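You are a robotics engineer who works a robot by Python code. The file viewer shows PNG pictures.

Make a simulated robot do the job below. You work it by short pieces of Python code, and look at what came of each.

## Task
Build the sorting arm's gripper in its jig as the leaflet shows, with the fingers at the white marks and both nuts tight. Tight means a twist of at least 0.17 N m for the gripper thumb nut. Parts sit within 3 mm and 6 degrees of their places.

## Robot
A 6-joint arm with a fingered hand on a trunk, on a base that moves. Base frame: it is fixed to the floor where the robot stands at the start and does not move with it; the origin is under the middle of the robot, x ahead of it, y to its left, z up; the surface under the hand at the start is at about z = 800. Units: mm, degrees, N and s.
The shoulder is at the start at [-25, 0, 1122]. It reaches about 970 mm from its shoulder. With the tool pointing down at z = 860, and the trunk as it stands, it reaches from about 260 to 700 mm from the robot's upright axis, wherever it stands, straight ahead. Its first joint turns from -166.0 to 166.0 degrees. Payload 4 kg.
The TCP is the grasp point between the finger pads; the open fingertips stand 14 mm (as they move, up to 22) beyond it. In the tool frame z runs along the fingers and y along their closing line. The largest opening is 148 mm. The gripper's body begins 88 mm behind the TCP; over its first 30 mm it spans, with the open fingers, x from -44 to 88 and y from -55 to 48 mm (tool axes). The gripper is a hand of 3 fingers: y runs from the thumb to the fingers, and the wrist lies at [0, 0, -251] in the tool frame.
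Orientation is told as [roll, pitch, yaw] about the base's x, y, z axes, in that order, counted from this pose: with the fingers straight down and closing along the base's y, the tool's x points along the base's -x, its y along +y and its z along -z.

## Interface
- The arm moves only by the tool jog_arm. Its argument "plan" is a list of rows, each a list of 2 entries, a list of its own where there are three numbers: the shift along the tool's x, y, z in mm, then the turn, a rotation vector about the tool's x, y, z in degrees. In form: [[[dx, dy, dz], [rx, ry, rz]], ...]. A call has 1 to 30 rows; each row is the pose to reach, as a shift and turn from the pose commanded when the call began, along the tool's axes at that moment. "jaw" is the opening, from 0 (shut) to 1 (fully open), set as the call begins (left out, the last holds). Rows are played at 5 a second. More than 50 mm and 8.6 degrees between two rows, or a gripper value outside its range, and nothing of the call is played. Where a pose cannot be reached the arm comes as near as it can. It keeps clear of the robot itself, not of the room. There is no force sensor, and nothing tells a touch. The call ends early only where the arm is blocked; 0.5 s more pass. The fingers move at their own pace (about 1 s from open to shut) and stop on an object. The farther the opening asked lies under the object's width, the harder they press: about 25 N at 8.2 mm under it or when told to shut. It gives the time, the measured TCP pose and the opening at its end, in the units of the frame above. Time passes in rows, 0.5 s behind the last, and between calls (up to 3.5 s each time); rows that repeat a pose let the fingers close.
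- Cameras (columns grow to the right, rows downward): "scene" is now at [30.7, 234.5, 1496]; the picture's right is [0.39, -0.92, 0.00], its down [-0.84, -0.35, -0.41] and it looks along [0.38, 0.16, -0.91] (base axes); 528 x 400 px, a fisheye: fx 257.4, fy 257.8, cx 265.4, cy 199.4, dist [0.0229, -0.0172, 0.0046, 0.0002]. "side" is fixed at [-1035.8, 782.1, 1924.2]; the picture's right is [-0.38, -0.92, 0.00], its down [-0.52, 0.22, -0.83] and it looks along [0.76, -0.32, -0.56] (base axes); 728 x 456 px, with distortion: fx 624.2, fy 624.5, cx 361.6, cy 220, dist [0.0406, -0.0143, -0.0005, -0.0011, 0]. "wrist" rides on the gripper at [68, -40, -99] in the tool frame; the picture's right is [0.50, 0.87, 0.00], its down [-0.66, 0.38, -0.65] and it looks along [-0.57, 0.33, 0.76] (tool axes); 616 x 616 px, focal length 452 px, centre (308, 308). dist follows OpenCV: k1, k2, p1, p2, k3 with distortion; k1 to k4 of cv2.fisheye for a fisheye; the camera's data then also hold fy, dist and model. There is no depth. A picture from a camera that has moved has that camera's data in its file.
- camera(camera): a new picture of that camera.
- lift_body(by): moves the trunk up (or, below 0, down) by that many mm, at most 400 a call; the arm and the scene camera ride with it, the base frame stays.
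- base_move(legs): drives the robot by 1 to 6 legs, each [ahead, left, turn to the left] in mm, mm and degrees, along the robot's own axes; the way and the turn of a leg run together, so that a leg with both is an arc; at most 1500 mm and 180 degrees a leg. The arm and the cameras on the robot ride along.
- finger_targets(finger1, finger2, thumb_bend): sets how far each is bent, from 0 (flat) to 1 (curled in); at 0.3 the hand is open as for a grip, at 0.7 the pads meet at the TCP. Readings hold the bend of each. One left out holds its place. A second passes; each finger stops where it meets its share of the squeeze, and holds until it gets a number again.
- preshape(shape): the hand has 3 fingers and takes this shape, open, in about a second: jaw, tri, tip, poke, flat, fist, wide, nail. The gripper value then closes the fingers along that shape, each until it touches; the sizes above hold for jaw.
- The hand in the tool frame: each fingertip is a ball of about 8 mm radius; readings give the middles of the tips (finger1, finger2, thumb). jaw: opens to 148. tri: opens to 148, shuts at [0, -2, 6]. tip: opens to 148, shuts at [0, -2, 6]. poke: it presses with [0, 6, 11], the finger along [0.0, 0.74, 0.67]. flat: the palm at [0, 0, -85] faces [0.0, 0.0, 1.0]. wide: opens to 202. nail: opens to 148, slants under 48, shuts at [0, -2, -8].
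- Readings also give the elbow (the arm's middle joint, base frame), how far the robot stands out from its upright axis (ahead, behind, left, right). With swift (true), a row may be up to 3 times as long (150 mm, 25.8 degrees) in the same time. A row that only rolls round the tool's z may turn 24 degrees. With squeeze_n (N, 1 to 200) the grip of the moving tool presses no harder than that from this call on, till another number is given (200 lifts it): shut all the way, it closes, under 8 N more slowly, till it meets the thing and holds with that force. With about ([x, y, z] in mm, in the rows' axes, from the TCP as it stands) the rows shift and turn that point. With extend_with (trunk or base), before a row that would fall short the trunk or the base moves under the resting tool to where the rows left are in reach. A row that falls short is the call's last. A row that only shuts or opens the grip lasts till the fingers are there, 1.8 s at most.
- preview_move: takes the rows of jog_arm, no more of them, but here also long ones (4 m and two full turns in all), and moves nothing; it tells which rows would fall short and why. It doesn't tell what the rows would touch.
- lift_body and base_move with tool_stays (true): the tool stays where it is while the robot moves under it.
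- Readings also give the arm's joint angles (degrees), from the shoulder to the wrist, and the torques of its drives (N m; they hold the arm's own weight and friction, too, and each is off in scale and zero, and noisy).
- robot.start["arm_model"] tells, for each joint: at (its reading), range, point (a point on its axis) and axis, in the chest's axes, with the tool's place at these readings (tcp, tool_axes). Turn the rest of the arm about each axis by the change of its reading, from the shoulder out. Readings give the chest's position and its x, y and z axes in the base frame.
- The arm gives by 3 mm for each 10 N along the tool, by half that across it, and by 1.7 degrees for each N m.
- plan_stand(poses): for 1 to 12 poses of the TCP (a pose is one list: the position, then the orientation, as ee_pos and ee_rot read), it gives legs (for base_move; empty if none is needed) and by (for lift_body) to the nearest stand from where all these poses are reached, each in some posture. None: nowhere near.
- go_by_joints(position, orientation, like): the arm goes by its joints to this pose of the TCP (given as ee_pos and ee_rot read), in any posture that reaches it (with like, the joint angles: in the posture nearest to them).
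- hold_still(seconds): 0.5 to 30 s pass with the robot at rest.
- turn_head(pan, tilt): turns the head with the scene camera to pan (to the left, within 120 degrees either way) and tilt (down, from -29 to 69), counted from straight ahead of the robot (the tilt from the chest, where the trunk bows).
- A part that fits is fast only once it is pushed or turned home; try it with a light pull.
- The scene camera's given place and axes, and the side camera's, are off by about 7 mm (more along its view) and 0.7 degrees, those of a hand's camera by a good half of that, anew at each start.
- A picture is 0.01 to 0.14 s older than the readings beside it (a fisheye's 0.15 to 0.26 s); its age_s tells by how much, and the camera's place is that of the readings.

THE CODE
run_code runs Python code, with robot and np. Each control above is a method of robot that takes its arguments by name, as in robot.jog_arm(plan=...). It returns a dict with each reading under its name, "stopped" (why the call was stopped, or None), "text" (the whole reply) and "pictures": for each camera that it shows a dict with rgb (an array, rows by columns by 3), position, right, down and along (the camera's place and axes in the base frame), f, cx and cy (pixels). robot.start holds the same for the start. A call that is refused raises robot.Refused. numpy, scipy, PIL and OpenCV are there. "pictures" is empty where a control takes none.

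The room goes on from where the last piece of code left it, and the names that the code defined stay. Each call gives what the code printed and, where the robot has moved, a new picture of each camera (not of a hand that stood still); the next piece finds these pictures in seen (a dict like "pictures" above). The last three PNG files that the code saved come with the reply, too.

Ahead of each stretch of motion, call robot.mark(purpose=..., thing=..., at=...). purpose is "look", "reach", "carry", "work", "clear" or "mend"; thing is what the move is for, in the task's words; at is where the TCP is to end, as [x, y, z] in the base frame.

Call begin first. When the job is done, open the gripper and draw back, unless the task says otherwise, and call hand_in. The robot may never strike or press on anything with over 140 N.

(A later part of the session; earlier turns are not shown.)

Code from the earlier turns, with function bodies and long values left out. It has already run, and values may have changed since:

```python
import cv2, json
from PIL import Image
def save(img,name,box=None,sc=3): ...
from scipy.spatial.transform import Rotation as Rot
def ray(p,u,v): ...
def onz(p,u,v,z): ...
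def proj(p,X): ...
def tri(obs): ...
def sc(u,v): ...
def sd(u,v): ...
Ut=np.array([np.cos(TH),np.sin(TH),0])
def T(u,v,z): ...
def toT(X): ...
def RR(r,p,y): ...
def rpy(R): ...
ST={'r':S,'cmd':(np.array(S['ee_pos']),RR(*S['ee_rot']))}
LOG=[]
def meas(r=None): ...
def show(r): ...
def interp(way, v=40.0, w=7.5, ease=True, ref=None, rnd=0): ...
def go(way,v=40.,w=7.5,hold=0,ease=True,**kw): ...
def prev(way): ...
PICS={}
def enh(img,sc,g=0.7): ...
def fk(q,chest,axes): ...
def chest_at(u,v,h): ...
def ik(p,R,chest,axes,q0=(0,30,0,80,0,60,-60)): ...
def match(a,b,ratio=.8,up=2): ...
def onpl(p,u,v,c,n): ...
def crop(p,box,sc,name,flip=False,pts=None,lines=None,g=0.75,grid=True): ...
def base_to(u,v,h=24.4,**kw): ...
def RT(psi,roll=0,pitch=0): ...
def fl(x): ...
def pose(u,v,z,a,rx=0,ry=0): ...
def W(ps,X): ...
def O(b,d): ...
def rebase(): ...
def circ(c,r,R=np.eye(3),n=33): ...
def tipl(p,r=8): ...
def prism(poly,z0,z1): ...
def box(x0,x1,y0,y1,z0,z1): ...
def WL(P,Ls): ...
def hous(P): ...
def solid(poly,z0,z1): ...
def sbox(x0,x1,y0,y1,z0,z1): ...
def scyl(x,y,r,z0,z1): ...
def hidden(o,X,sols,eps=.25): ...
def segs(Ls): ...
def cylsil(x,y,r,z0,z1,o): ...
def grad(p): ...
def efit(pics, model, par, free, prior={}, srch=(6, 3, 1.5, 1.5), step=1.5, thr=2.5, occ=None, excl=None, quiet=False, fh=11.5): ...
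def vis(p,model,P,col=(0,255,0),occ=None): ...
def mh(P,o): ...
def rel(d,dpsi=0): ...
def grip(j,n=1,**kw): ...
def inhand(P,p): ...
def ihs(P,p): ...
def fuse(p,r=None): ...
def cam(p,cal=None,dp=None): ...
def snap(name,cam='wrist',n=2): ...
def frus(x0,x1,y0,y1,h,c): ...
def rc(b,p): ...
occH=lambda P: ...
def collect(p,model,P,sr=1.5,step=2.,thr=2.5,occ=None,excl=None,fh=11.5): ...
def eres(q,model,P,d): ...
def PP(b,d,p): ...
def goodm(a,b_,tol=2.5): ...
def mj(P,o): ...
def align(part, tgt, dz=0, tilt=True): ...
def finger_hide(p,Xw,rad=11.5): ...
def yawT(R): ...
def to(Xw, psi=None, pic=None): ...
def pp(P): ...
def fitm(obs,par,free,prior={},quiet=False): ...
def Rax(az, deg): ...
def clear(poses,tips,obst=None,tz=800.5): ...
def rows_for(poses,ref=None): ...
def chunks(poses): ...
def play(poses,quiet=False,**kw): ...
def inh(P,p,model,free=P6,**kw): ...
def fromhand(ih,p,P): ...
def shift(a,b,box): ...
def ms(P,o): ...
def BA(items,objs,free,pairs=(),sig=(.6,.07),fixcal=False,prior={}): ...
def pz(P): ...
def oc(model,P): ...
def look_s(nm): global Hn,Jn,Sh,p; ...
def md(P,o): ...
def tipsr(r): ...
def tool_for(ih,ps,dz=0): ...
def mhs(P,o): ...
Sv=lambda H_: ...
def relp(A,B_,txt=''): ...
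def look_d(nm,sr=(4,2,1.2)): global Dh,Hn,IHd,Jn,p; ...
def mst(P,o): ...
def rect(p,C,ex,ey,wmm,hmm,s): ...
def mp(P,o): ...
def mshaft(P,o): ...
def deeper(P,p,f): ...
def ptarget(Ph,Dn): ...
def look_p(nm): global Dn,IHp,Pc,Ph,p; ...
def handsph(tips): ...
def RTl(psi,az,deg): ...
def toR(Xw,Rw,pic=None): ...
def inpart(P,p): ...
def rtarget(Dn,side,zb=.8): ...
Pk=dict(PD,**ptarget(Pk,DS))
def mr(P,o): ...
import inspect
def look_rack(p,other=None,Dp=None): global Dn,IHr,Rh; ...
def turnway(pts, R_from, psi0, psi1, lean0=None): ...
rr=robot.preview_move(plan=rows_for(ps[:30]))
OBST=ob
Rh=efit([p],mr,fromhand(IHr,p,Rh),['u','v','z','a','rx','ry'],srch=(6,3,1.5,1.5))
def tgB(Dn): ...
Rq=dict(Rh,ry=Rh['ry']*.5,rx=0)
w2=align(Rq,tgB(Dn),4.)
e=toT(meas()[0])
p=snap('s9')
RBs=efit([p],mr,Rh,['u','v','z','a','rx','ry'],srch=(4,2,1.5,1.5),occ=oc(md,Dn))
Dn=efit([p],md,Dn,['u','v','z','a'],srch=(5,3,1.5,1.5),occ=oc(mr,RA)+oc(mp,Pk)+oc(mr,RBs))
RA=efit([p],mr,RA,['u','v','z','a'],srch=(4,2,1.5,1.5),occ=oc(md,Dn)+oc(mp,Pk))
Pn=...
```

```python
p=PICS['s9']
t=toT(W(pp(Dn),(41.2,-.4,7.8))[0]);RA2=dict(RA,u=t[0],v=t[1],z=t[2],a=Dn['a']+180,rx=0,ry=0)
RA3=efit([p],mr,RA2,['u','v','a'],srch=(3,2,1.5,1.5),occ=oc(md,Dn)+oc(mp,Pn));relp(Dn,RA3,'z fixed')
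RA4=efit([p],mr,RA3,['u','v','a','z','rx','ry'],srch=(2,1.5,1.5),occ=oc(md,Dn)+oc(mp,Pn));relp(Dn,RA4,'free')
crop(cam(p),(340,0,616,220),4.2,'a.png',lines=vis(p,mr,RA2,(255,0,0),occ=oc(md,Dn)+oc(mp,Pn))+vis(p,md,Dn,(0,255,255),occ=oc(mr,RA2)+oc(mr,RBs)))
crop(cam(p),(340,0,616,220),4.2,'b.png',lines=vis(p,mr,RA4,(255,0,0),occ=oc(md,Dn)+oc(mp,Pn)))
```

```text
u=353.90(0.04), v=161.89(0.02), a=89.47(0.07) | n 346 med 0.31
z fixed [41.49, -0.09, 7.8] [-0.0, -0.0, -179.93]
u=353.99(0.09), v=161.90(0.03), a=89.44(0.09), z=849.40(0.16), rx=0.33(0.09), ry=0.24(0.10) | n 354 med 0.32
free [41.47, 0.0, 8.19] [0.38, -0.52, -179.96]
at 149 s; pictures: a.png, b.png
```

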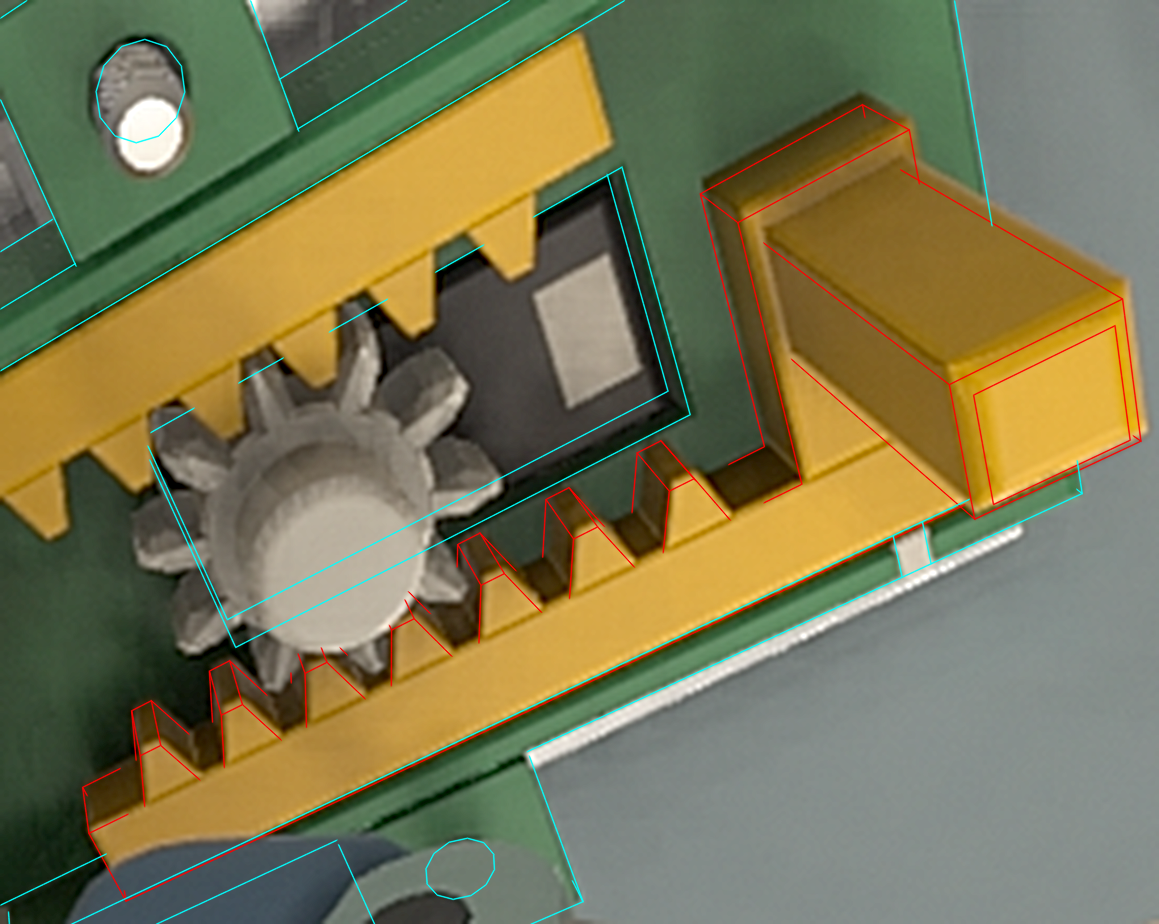

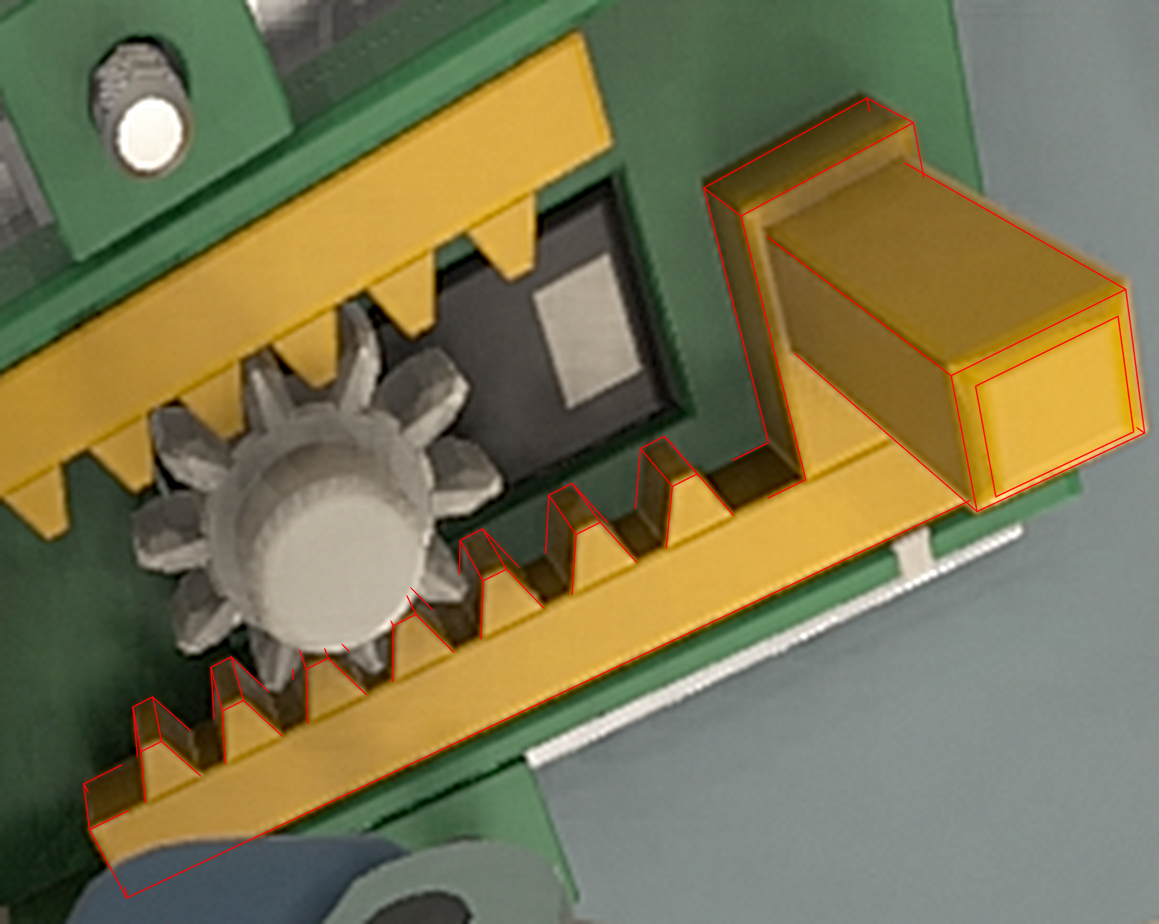

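```python
RA=RA3;OBST['postA']=(354,162,7,896);OBST['postB']=(354.8,244.7,7,896)
Xc=T(689,421,812)
ims=[];info=[]
for nm,p in PICS.items():
    q=cam(p)
    try: uv=proj(q,Xc[None])[0]
    except Exception as e: continue
    d=Xc-q['position']
    H_,W_=p['rgb'].shape[:2]
    if d@q['along']>0 and 0<uv[0]<W_ and 0<uv[1]<H_:
        info.append((nm,np.round(uv),round(np.linalg.norm(d)),np.round(toT(q['position'])),W_))
for i in info: print(i)
```

```text
('s0', array([197., 133.]), 914, array([ 125.,  201., 1496.]), 528)
('d0', array([199., 262.]), 1862, array([-620., 1140., 1924.]), 728)
('leafB', array([444., 361.]), 659, array([ 347.,   53., 1239.]), 616)
('v1', array([472., 236.]), 230, array([655., 554., 997.]), 616)
('v2', array([531., 319.]), 182, array([653., 553., 933.]), 616)
('v3', array([490.,  15.]), 136, array([698., 466., 940.]), 616)
('v4', array([517.,  25.]), 117, array([699., 465., 920.]), 616)
('v5', array([518.,  24.]), 117, array([699., 465., 920.]), 616)
('v6', array([322., 212.]), 210, array([523., 502., 913.]), 616)
('v7', array([299., 201.]), 207, array([520., 506., 896.]), 616)
('v8', array([298., 201.]), 207, array([520., 506., 895.]), 616)
('v9', array([299., 201.]), 207, array([520., 506., 896.]), 616)
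('v10', array([267., 334.]), 224, array([556., 503., 973.]), 616)
('v11', array([268., 411.]), 202, array([548., 501., 932.]), 616)
('v12', array([268., 412.]), 202, array([548., 502., 932.]), 616)
('d4', array([566., 516.]), 508, array([ 269.,  209., 1004.]), 616)
('d5', array([541., 534.]), 507, array([265., 207., 991.]), 616)
('d6', array([546., 544.]), 506, array([265., 206., 983.]), 616)
('d7', array([560., 569.]), 498, array([264., 206., 959.]), 616)
('d8', array([561., 572.]), 497, array([264., 207., 958.]), 616)
('d9', array([538., 519.]), 509, array([ 267.,  210., 1002.]), 616)
at 149 s; pictures: none, as the robot has not moved
```

```python
bk={}
def cropat(nm,X,half,sc,file,**kw):
    p=PICS[nm];q=cam(p);uv=proj(q,np.array(X)[None])[0];H_,W_=p['rgb'].shape[:2]
    x0=int(np.clip(uv[0]-half,0,W_-2*half));y0=int(np.clip(uv[1]-half,0,H_-2*half))
    return crop(q,(x0,y0,x0+2*half,y0+2*half),sc,file,**kw)
bk['v1']=cropat('v1',Xc,120,4,'a.png');bk['v2']=cropat('v2',Xc,130,4,'b.png');bk['v3']=cropat('v3',Xc,160,3,'c.png')
```

```text
at 149 s; pictures: a.png, b.png, c.png
```

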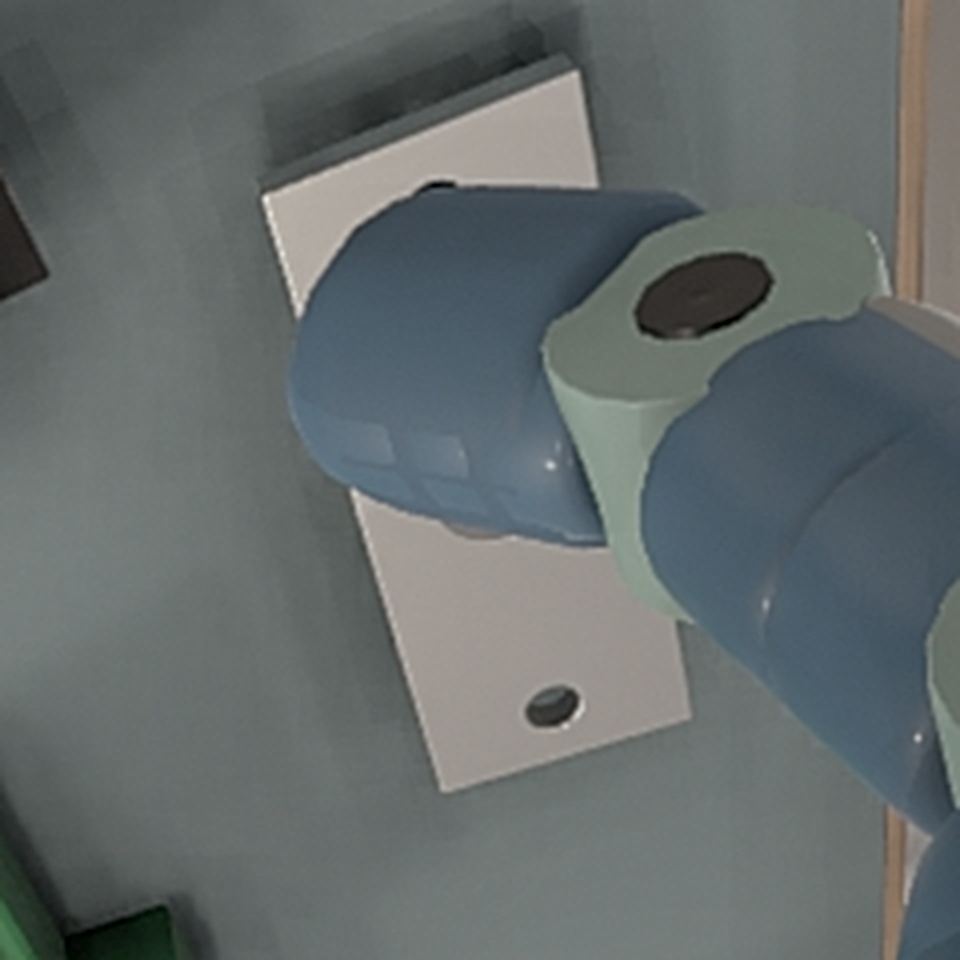

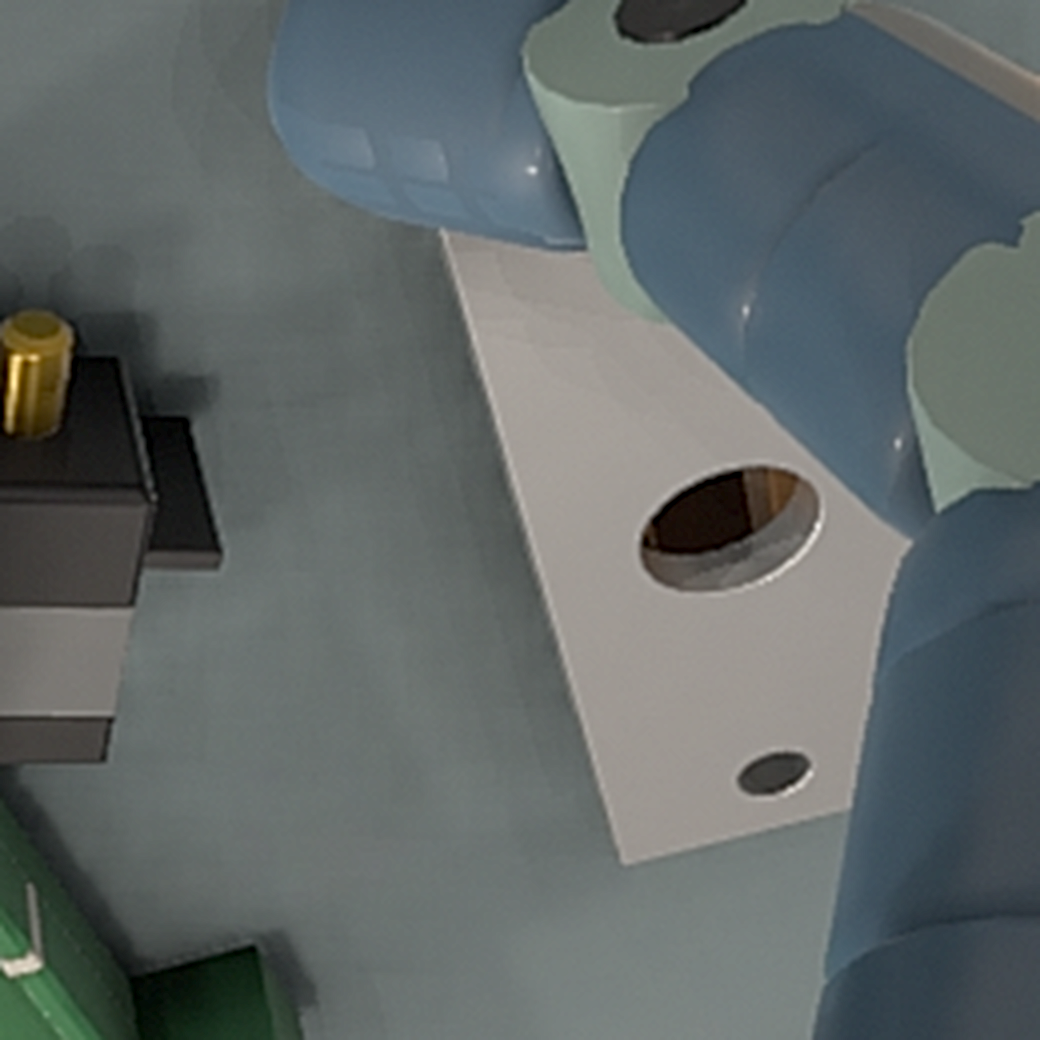

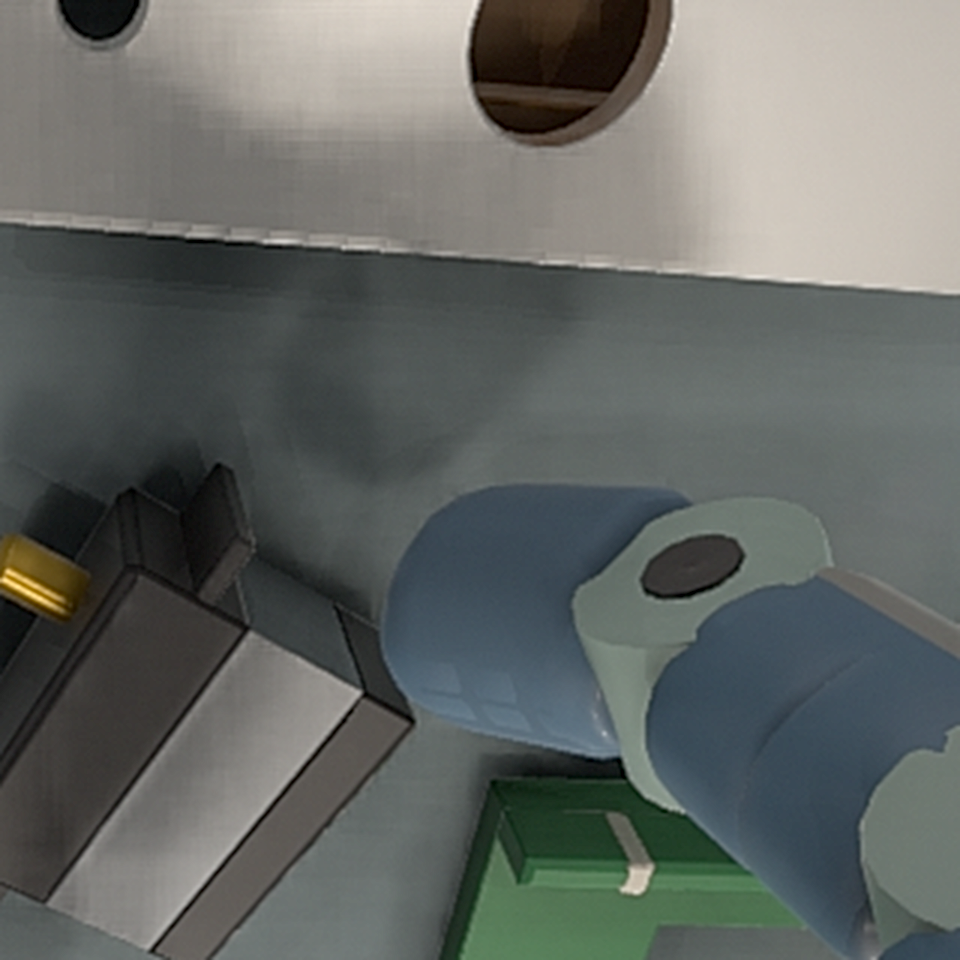

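```python
bk['v6']=cropat('v6',Xc,130,4,'a.png');bk['v10']=cropat('v10',Xc,130,4,'b.png');bk['v12']=cropat('v12',Xc,130,4,'c.png')
```

```text
at 149 s; pictures: a.png, b.png, c.png
```

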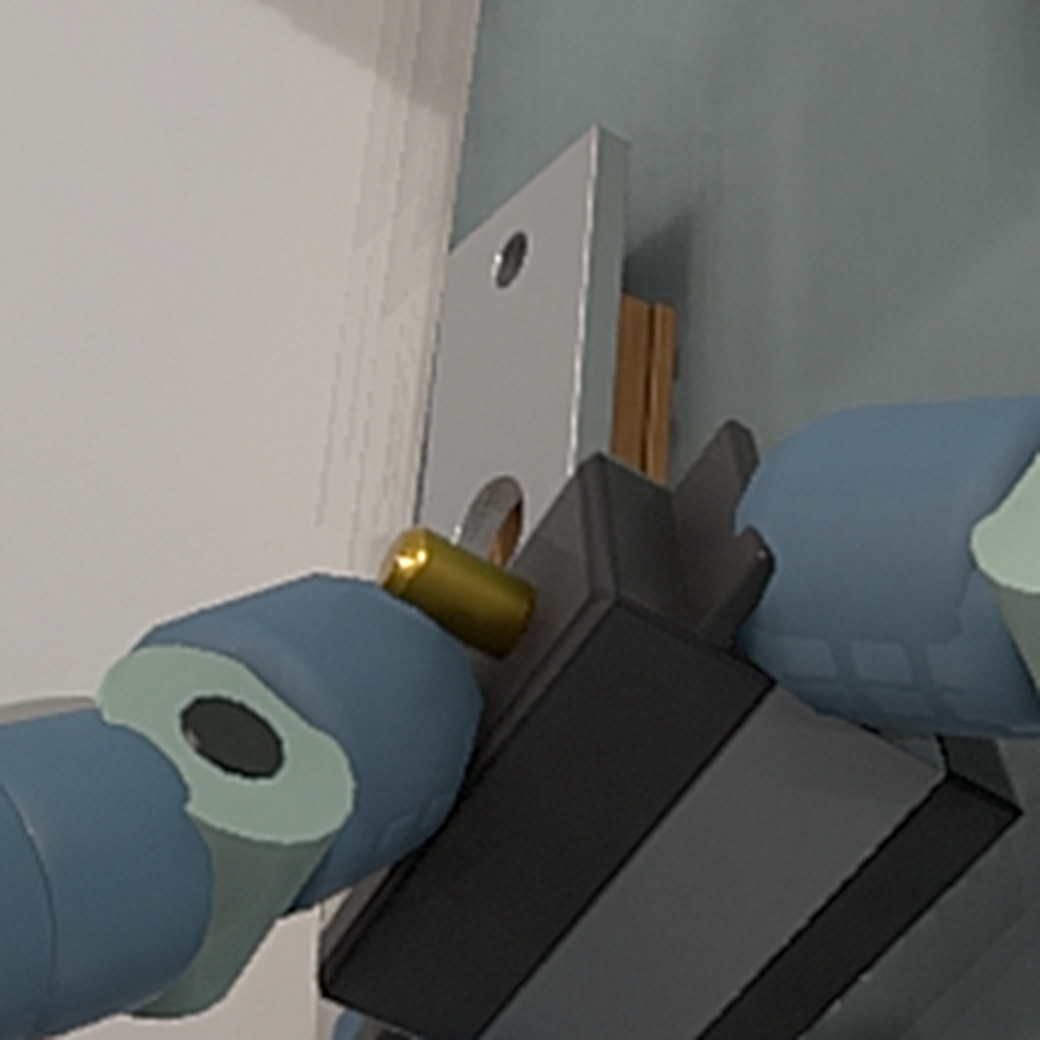

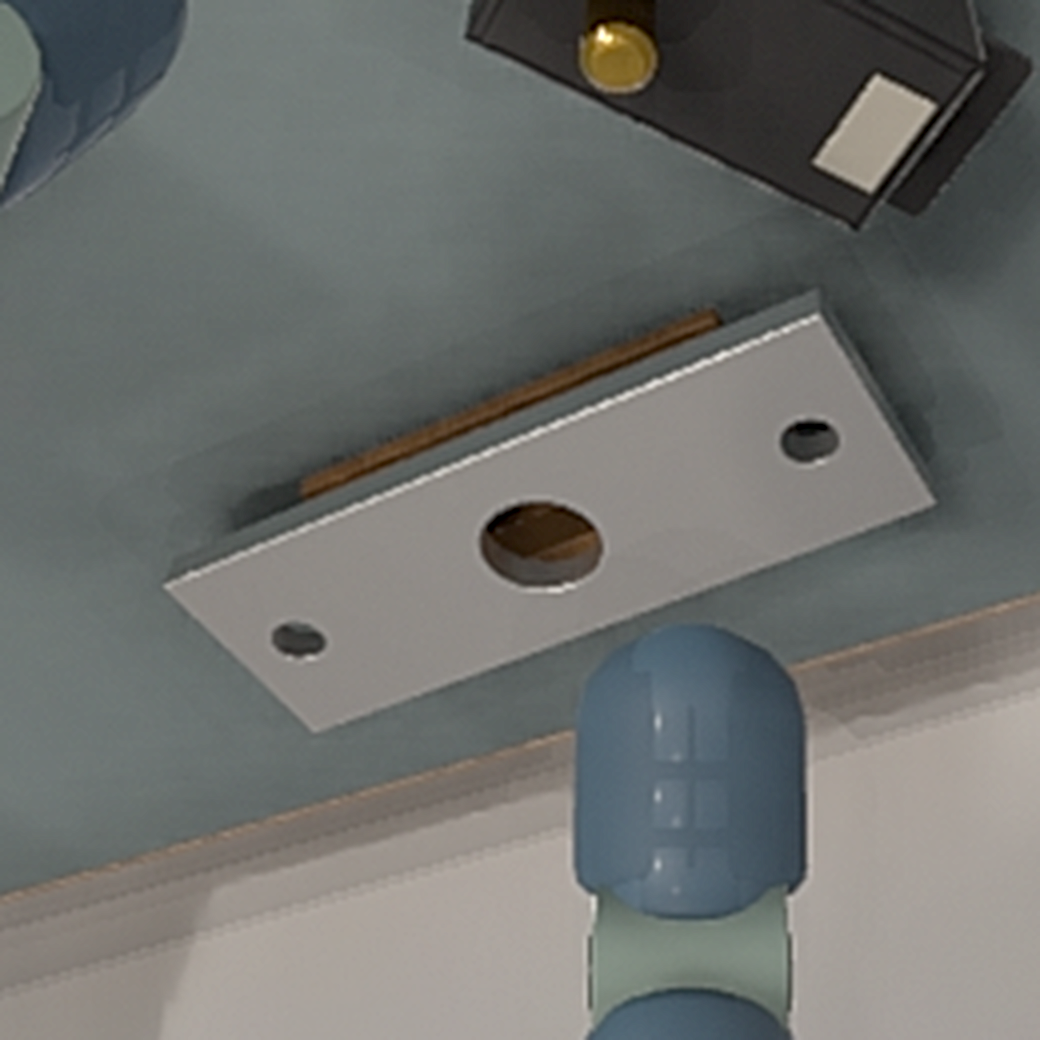

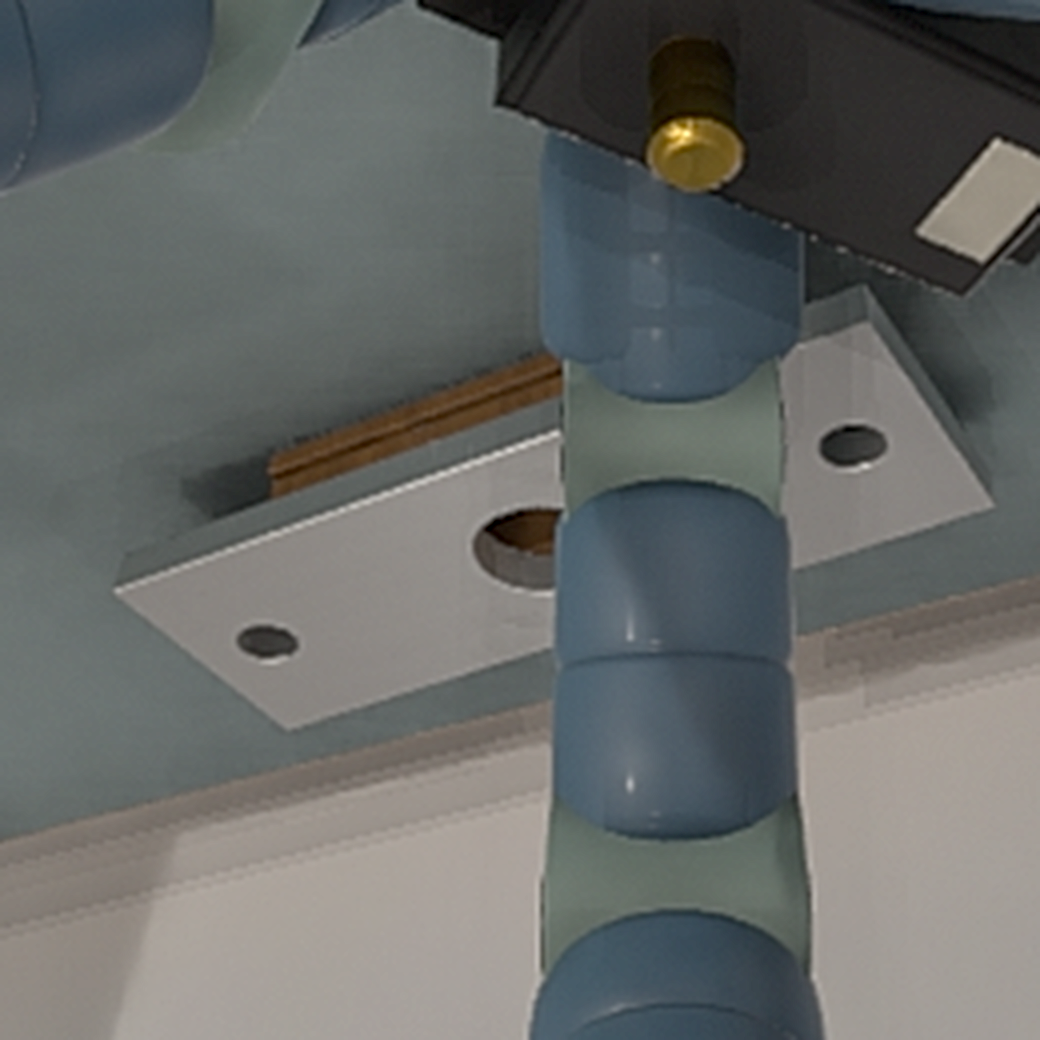

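```python
def mc(P,o):
    L,w,t=P['L'],P['w'],P['t']
    Ls=box(-L,L,-w,w,0,t);sol=[]
    hs=[(-P['s'],P['rh']),(0,P['rc']),(P['s'],P['rh'])]
    for x,r_ in hs: Ls+=[circ((x,0,t),r_,n=25),circ((x,0,0),r_,n=25)]
    # solids: strips round the holes (octagon-like cut-outs)
    sol+=[sbox(-L,L,P['rc'],w,0,t),sbox(-L,L,-w,-P['rc'],0,t)]
    xs=[-L,-P['s']-P['rh'],-P['s']+P['rh'],-P['rc'],P['rc'],P['s']-P['rh'],P['s']+P['rh'],L]
    for i in range(0,8,2): sol.append(sbox(xs[i],xs[i+1],-w,w,0,t))
    for x,r_ in hs:
        for k in range(12):
            a0,a1=np.radians([30*k,30*k+30]);ro=r_*1.5 if r_>5 else 8.6
            sol.append(solid([(x+r_*1.03*np.cos(a0),r_*1.03*np.sin(a0)),(x+ro*np.cos(a0),ro*np.sin(a0)),(x+ro*np.cos(a1),ro*np.sin(a1)),(x+r_*1.03*np.cos(a1),r_*1.03*np.sin(a1))],0,t))
    return Ls,sol
obs=PP(bk['v10'],{'(-L,w,t)':(165,585),'(L,w,t)':(822,315),'(L,-w,t)':(935,503),'(-L,-w,t)':(315,732),'(L,w,0)':(816,289),'(-s,0,t)':(299,640),'(s,0,t)':(810,441),'(0,0,t)':(542,546)},PICS['v10'])
obs+=PP(bk['v1'],{'(L,w,t)':(265,198),'(L,-w,t)':(578,70),'(-L,-w,t)':(690,717),'(-L,w,t)':(445,793),'(-s,0,t)':(554,708),'(L,-w,0)':(565,53)},PICS['v1'])
obs+=PP(bk['v12'],{'(-L,w,t)':(115,591),'(L,w,t)':(872,320),'(L,-w,t)':(994,505),'(-L,-w,t)':(289,729),'(L,w,0)':(865,284),'(-L,w,0)':(122,555),'(-s,0,t)':(267,642),'(s,0,t)':(853,446)},PICS['v12'])
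obs+=PP(bk['v6'],{'(L,w,t)':(597,125),'(L,w,0)':(630,143),'(s,0,t)':(510,259)},PICS['v6'])
obs+=PP(bk['v2'],{'(-L,w,t)':(623,864),'(-s,0,t)':(775,774),'(0,0,t)':(732,528)},PICS['v2'])
CV=fitm(obs,dict(u=689,v=421,z=808,a=94,L=45,w=16,t=4.5,s=36,rh=3.4,rc=7.5,rx=0,ry=0),['u','v','z','a','L','w','t','s'])
CV=efit([PICS[k] for k in ['v1','v10','v12','v2']],mc,CV,['u','v','z','a','L','w','t','rh','rc'],srch=(3,1.5,1.5))
cropat('v10',Xc,130,4,'b.png',lines=vis(PICS['v10'],mc,CV));cropat('v1',Xc,130,4,'a.png',lines=vis(PICS['v1'],mc,CV))
```

```text
u=690.24(8.01), v=422.96(9.45), z=810.21(19.38), a=94.46(7.29), L=45.17(8.60), w=15.97(6.64), t=5.04(18.48), s=36.43(12.18) rms 40.16 worst [(22, 192.3), (23, 190.2), (24, 145.7)]
u=690.63(0.06), v=422.85(0.06), z=810.60(0.09), a=94.35(0.05), L=45.57(0.05), w=16.41(0.04), t=4.32(0.09), rh=3.28(0.05), rc=7.48(0.09) | n 778 med 0.39
at 149 s; pictures: b.png, a.png
```

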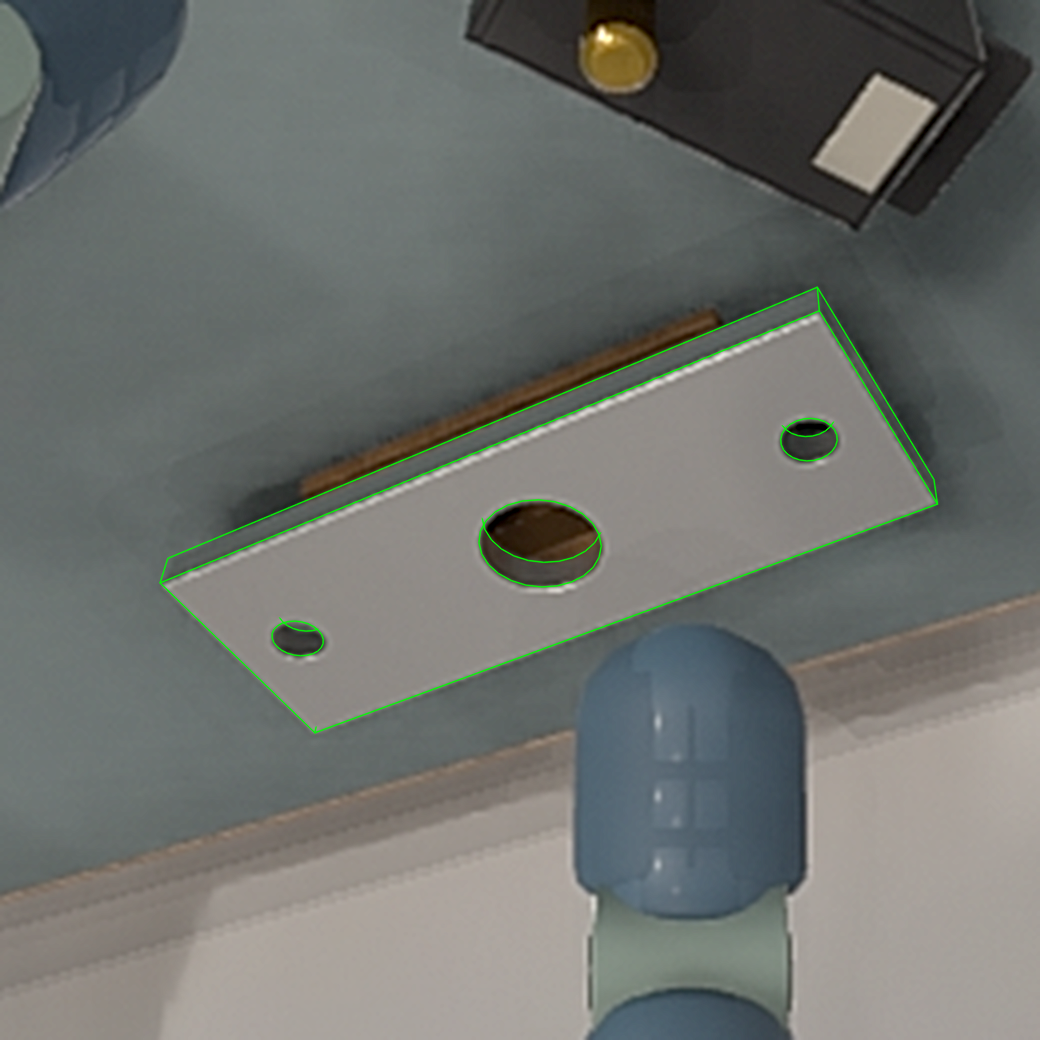

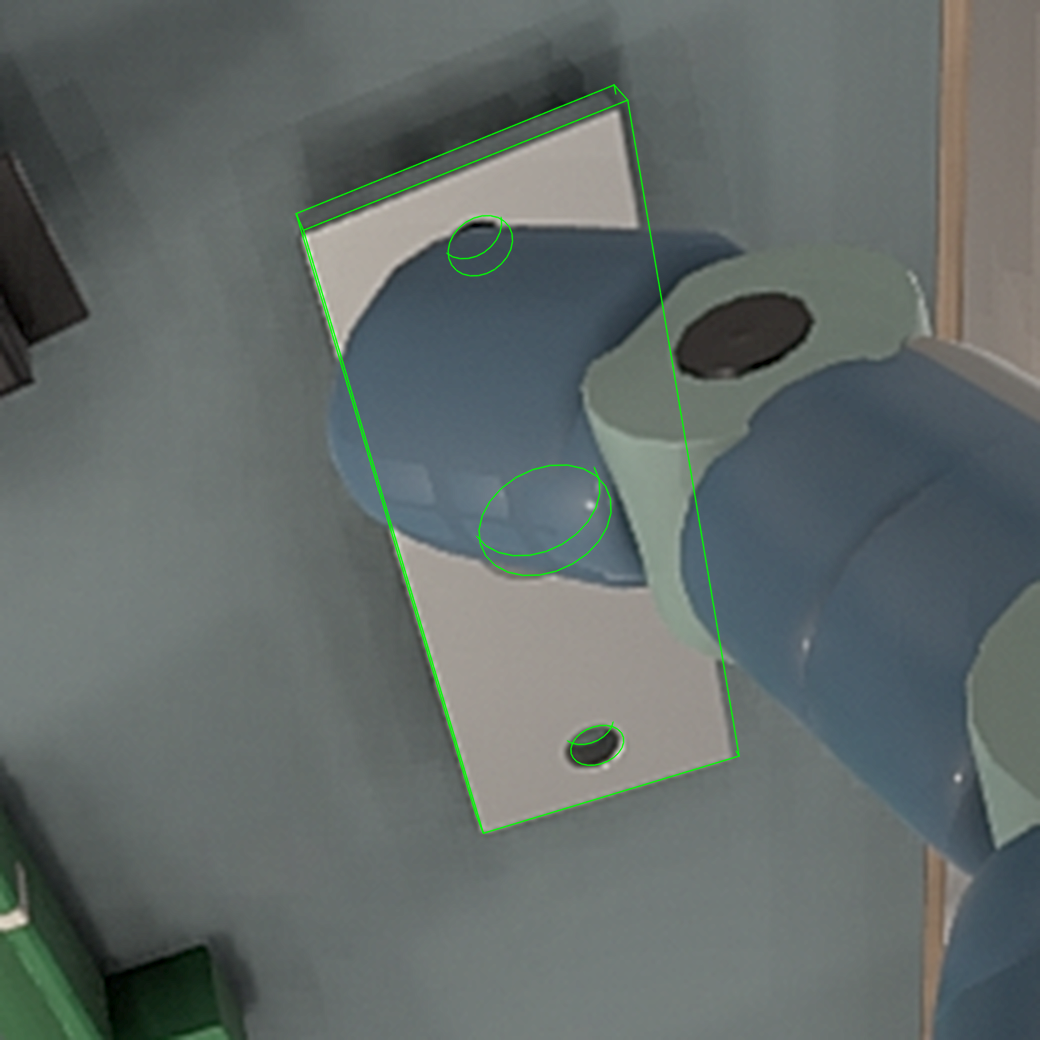

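```python
def big(nm,box,sc,file,lo=2,hi=98):
    p=PICS[nm];im=p['rgb'][box[1]:box[3],box[0]:box[2]].astype(np.float32)
    g=im.mean(2);a,b_=np.percentile(g,[lo,hi]);im=np.clip((im-a)/(b_-a),0,1)*255
    im=cv2.resize(im.astype(np.uint8),None,fx=sc,fy=sc,interpolation=cv2.INTER_CUBIC);Image.fromarray(im).save(file)
    return lambda u,v:(cam(p),(u+.5)/sc-.5+box[0],(v+.5)/sc-.5+box[1])
b10=big('v10',(0,0,616,616),1.8,'a.png',35,99);b12=big('v12',(0,0,616,616),1.8,'b.png',35,99);b7=big('v7',(0,0,616,616),1.8,'c.png',45,99)
```

```text
at 149 s; pictures: a.png, b.png, c.png
```

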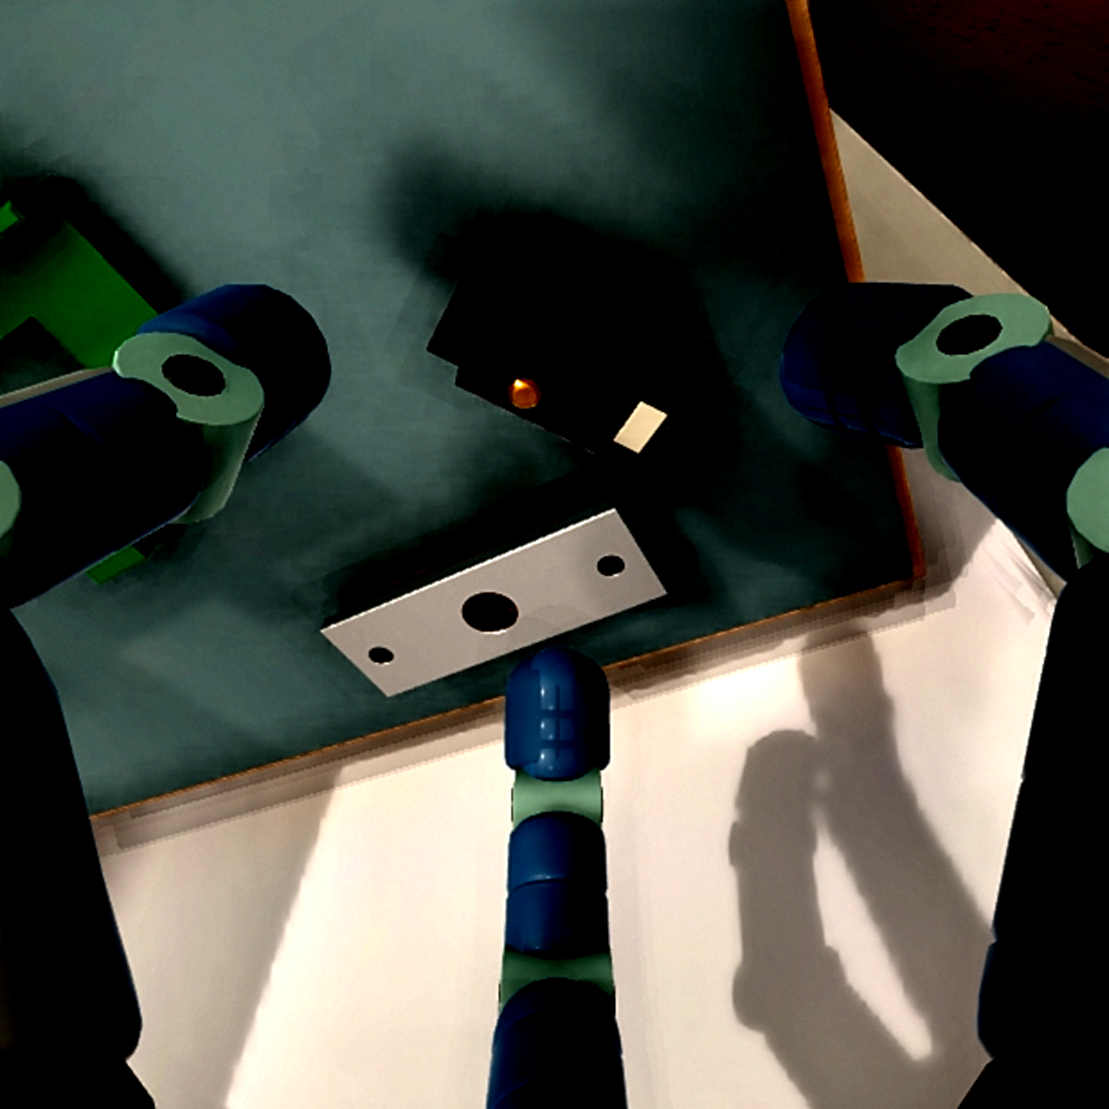

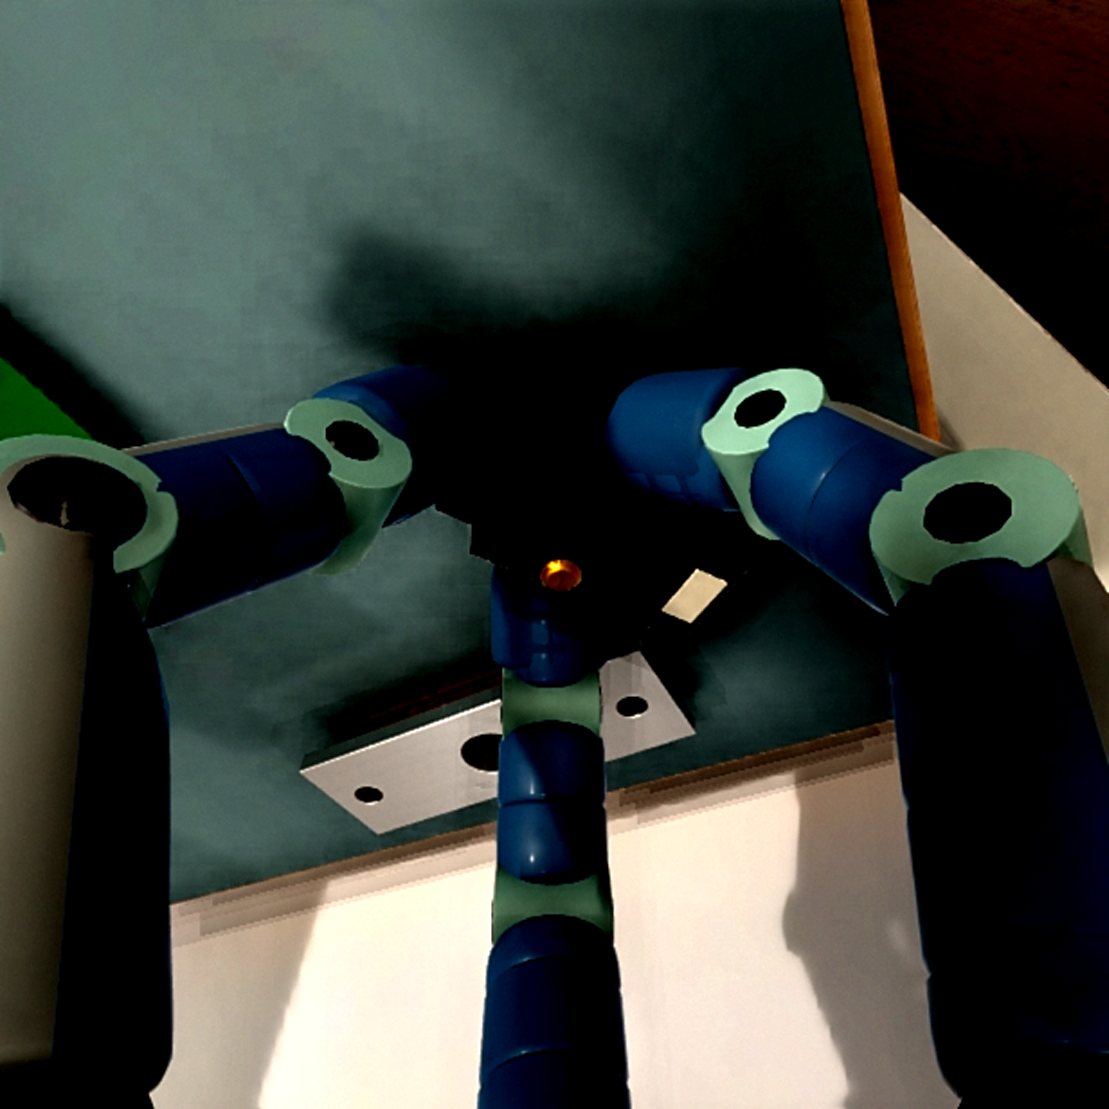

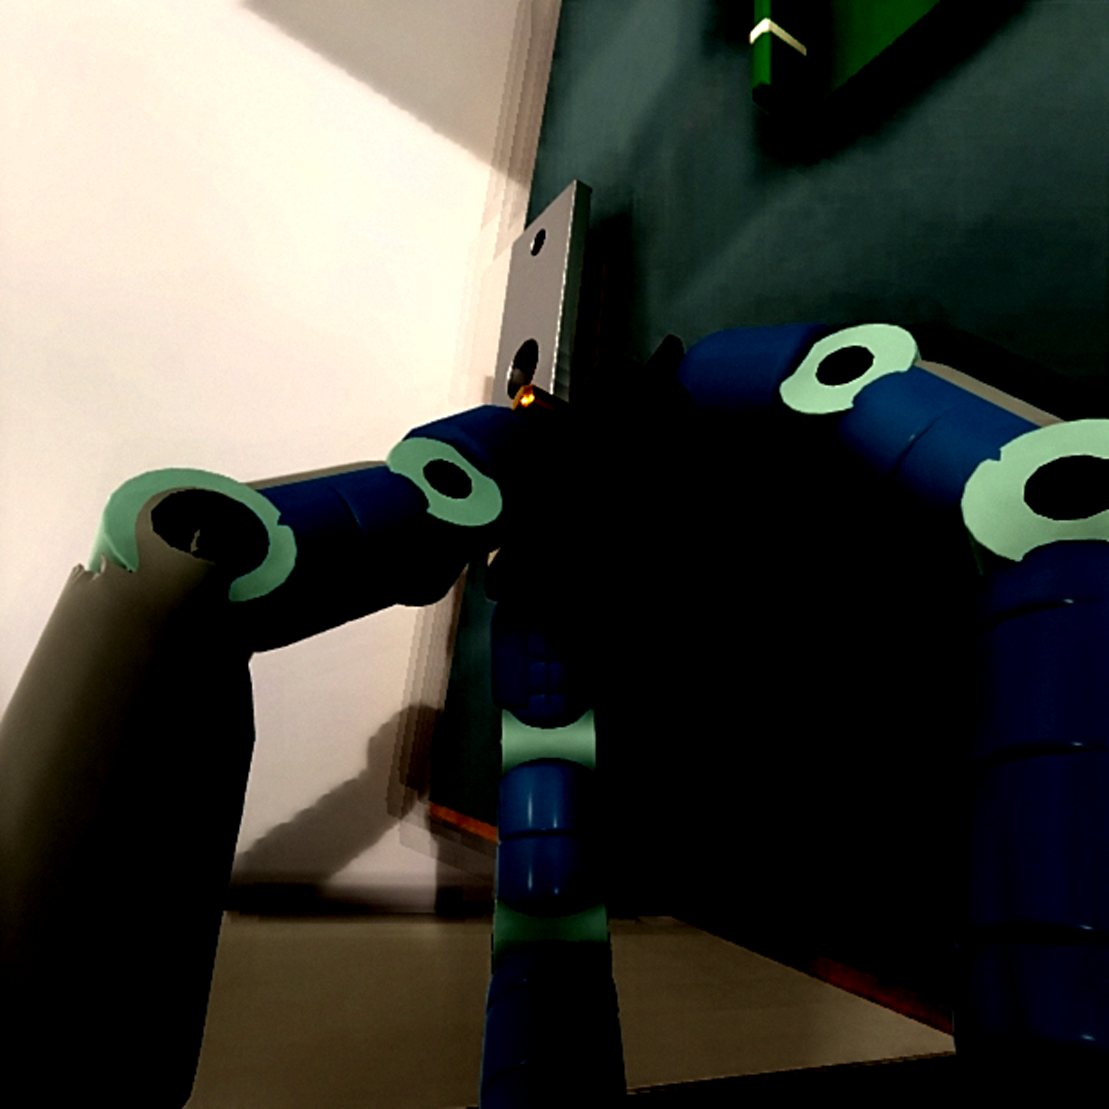

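```python
def onU(bk_,u,v,U):
    o,d=ray(*bk_(u,v));t=(U-o@Ut)/(d@Ut);return toT(o+t*d)
for U in (738,750,760,770,785,800):
    print(U,[np.round(onU(b,*uv,U)[1:],0).tolist() for b,uv in[(b10,(330,795)),(b12,(319,908)),(b7,(490,165))]],' far end of line',[np.round(onU(b,*uv,U)[1:],0).tolist() for b,uv in[(b10,(228,1100)),(b12,(260,1100)),(b7,(250,8))]])
print('table edge',toT(onz(*b10(300,755),800.3)),toT(onz(*b12(300,872),800.3)),toT(onz(*b7(545,100),800.3)))
```

```text
738 [[341.0, 823.0], [341.0, 815.0], [339.0, 816.0]]  far end of line [[333.0, 908.0], [336.0, 864.0], [329.0, 892.0]]
750 [[331.0, 813.0], [331.0, 808.0], [329.0, 811.0]]  far end of line [[322.0, 903.0], [325.0, 860.0], [319.0, 891.0]]
760 [[322.0, 805.0], [323.0, 802.0], [322.0, 807.0]]  far end of line [[312.0, 900.0], [317.0, 856.0], [311.0, 891.0]]
770 [[313.0, 797.0], [314.0, 795.0], [314.0, 804.0]]  far end of line [[303.0, 896.0], [308.0, 853.0], [303.0, 891.0]]
785 [[300.0, 784.0], [301.0, 786.0], [302.0, 798.0]]  far end of line [[289.0, 891.0], [295.0, 847.0], [291.0, 891.0]]
800 [[286.0, 772.0], [289.0, 777.0], [291.0, 793.0]]  far end of line [[275.0, 886.0], [282.0, 842.0], [279.0, 890.0]]
table edge [740.2 321.4 800.3] [739.5 329.  800.3] [738.8 305.3 800.3]
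at 149 s; pictures: none, as the robot has not moved
```

```python
CV.update(L=45,w=16,t=5,s=36,rh=3.4,rc=7.6)
items=[]
for nm in ['v1','v10','v12','v2','v3','v7']:
    Q=efit([PICS[nm]],mc,CV,['u','v'],srch=(4,2,1.5),quiet=True)
    items.append((nm,'c',mc,collect(PICS[nm],mc,Q,sr=1.5)))
cal_,dp_,Os=BA(items,{'c':CV},{'c':['u','v','z','a','L','w','t','rh','rc']},fixcal=True)
CV=Os['c']
A_,B_=pp(CV)
for uv in[(297,483),(715,306)]: print('rest',np.round(B_.T@(onz(*bk['v10'](*uv),800.3)-A_),1))
for uv in[(271,457)]: print('rest',np.round(B_.T@(onz(*bk['v12'](*uv),800.3)-A_),1))
tb=np.array([[b,np.hypot(t[0],t[1]),t[2]] for r_ in LOG for b,t in zip(r_['bend'],r_['fingertips'])])
for b in np.arange(.3,.72,.03):
    m=np.abs(tb[:,0]-b)<.0151
    if m.any(): print(round(b,2),m.sum(),np.round(tb[m].mean(0),2))
print(np.polyfit(tb[:,0],tb[:,1],1),np.polyfit(tb[:,1],tb[:,0],2))
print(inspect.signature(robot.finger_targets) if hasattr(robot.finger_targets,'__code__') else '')
```

```text
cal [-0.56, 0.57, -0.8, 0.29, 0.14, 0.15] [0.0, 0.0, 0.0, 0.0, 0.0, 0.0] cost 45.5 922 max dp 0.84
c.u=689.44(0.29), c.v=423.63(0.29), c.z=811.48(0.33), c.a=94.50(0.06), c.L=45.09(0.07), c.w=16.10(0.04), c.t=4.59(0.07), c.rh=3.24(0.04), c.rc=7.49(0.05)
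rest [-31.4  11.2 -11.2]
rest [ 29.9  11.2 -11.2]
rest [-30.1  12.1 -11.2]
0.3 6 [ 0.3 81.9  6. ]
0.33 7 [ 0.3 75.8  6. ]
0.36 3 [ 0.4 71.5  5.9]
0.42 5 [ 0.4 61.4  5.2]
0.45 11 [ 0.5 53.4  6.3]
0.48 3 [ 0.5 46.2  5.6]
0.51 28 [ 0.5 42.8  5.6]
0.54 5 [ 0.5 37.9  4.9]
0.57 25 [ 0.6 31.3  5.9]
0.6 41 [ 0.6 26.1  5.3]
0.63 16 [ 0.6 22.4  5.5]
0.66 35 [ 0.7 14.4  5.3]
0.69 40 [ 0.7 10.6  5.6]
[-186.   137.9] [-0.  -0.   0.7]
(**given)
at 149 s; pictures: none, as the robot has not moved
```

```python
CV.update(L=45.05,w=16.05,t=4.7,z=811.0)
Rg=RTl(CV['a']-90,180,3);print('wrist offset',toT(Rg@[0,0,-251]))
def cover_tcp(C,Rg,dz=0): return W(pp(C),(3,0,C['t']/2+.3))[0]-Rg@[0,0,5.7]+[0,0,dz]
Xg=cover_tcp(CV,Rg);print(toT(Xg))
psi0=yawT(ST['cmd'][1])-360;psi1=CV['a']-90;print(psi0,psi1)
L0=Rot.from_matrix(ST['cmd'][1]@RT(psi0).T).as_rotvec();L1=Rot.from_matrix(Rg@RT(psi1).T).as_rotvec()
def ori(f): return Rot.from_rotvec(L0*(1-f)+L1*f).as_matrix()@RT(psi0+(psi1-psi0)*f)
g=toT(Xg)
way=[(T(u,v,z),ori(f)) for u,v,z,f in[(360,280,928,.1),(395,345,932,.27),(460,395,930,.45),(540,420,920,.63),(620,427,898,.8),(665,427,875,.92),(g[0]-8,g[1],g[2]+36,1)]]
ps=interp(way,v=40,w=8.2);print(len(ps))
tipsC=[[.866*37,.5*37,6],[-.866*37,.5*37,6],[0,-65,6]]
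OBST.pop('coverL',None)
clear(ps,tipsr(37));clear([(Xg,Rg)],tipsC)
rr=robot.preview_move(plan=rows_for(ps[::2]+[ps[-1],(Xg,Rg)]));print(rr['text'][:600])
```

```text
wrist offset [-13.1   0.  250.7]
[688.9 426.6 819.3]
-600.4161517271311 4.495401238668165
75
{'table': (37.1, 74), 'wall': (13.2, 71), 'studF': (43.0, 2), 'studN': (44.4, 0), 'postA': (33.6, 0), 'postB': (17.6, 3)}
{'table': (1.1, 0), 'wall': (7.3, 0)}
Traceback (most recent call last):
  File "code113", line 14, in <module>
    rr=robot.preview_move(plan=rows_for(ps[::2]+[ps[-1],(Xg,Rg)]));print(rr['text'][:600])
Refused: the rows must be a list of 1 to 30 entries
at 149 s; pictures: none, as the robot has not moved
```

```python
psi0=yawT(ST['cmd'][1]);print(psi0)
L0=Rot.from_matrix(ST['cmd'][1]@RT(psi0).T).as_rotvec()
way=[(T(u,v,z),ori(f)) for u,v,z,f in[(360,280,928,.1),(395,345,932,.27),(460,395,930,.45),(540,420,920,.63),(620,427,898,.8),(665,427,875,.92),(g[0]-8,g[1],g[2]+36,1)]]
ps=interp(way,v=40,w=8.45);print(len(ps))
clear(ps,tipsr(37))
rr=robot.preview_move(plan=rows_for(ps[::2]+[ps[-1],(Xg,Rg)]));print(rr['text'][:600])
```

```text
-240.41615172713117
30
{'table': (37.1, 29), 'wall': (15.3, 29), 'studF': (46.0, 0), 'studN': (46.0, 0), 'postA': (37.2, 0), 'postB': (15.4, 1)}
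every row is in reach
fingertips at the last pose, as now bent (base frame): [[431.0, 677.0, 813.0], [465.0, 695.0, 815.0], [464.0, 657.0, 814.0]]
at 149 s; pictures: scene, wrist, side
```

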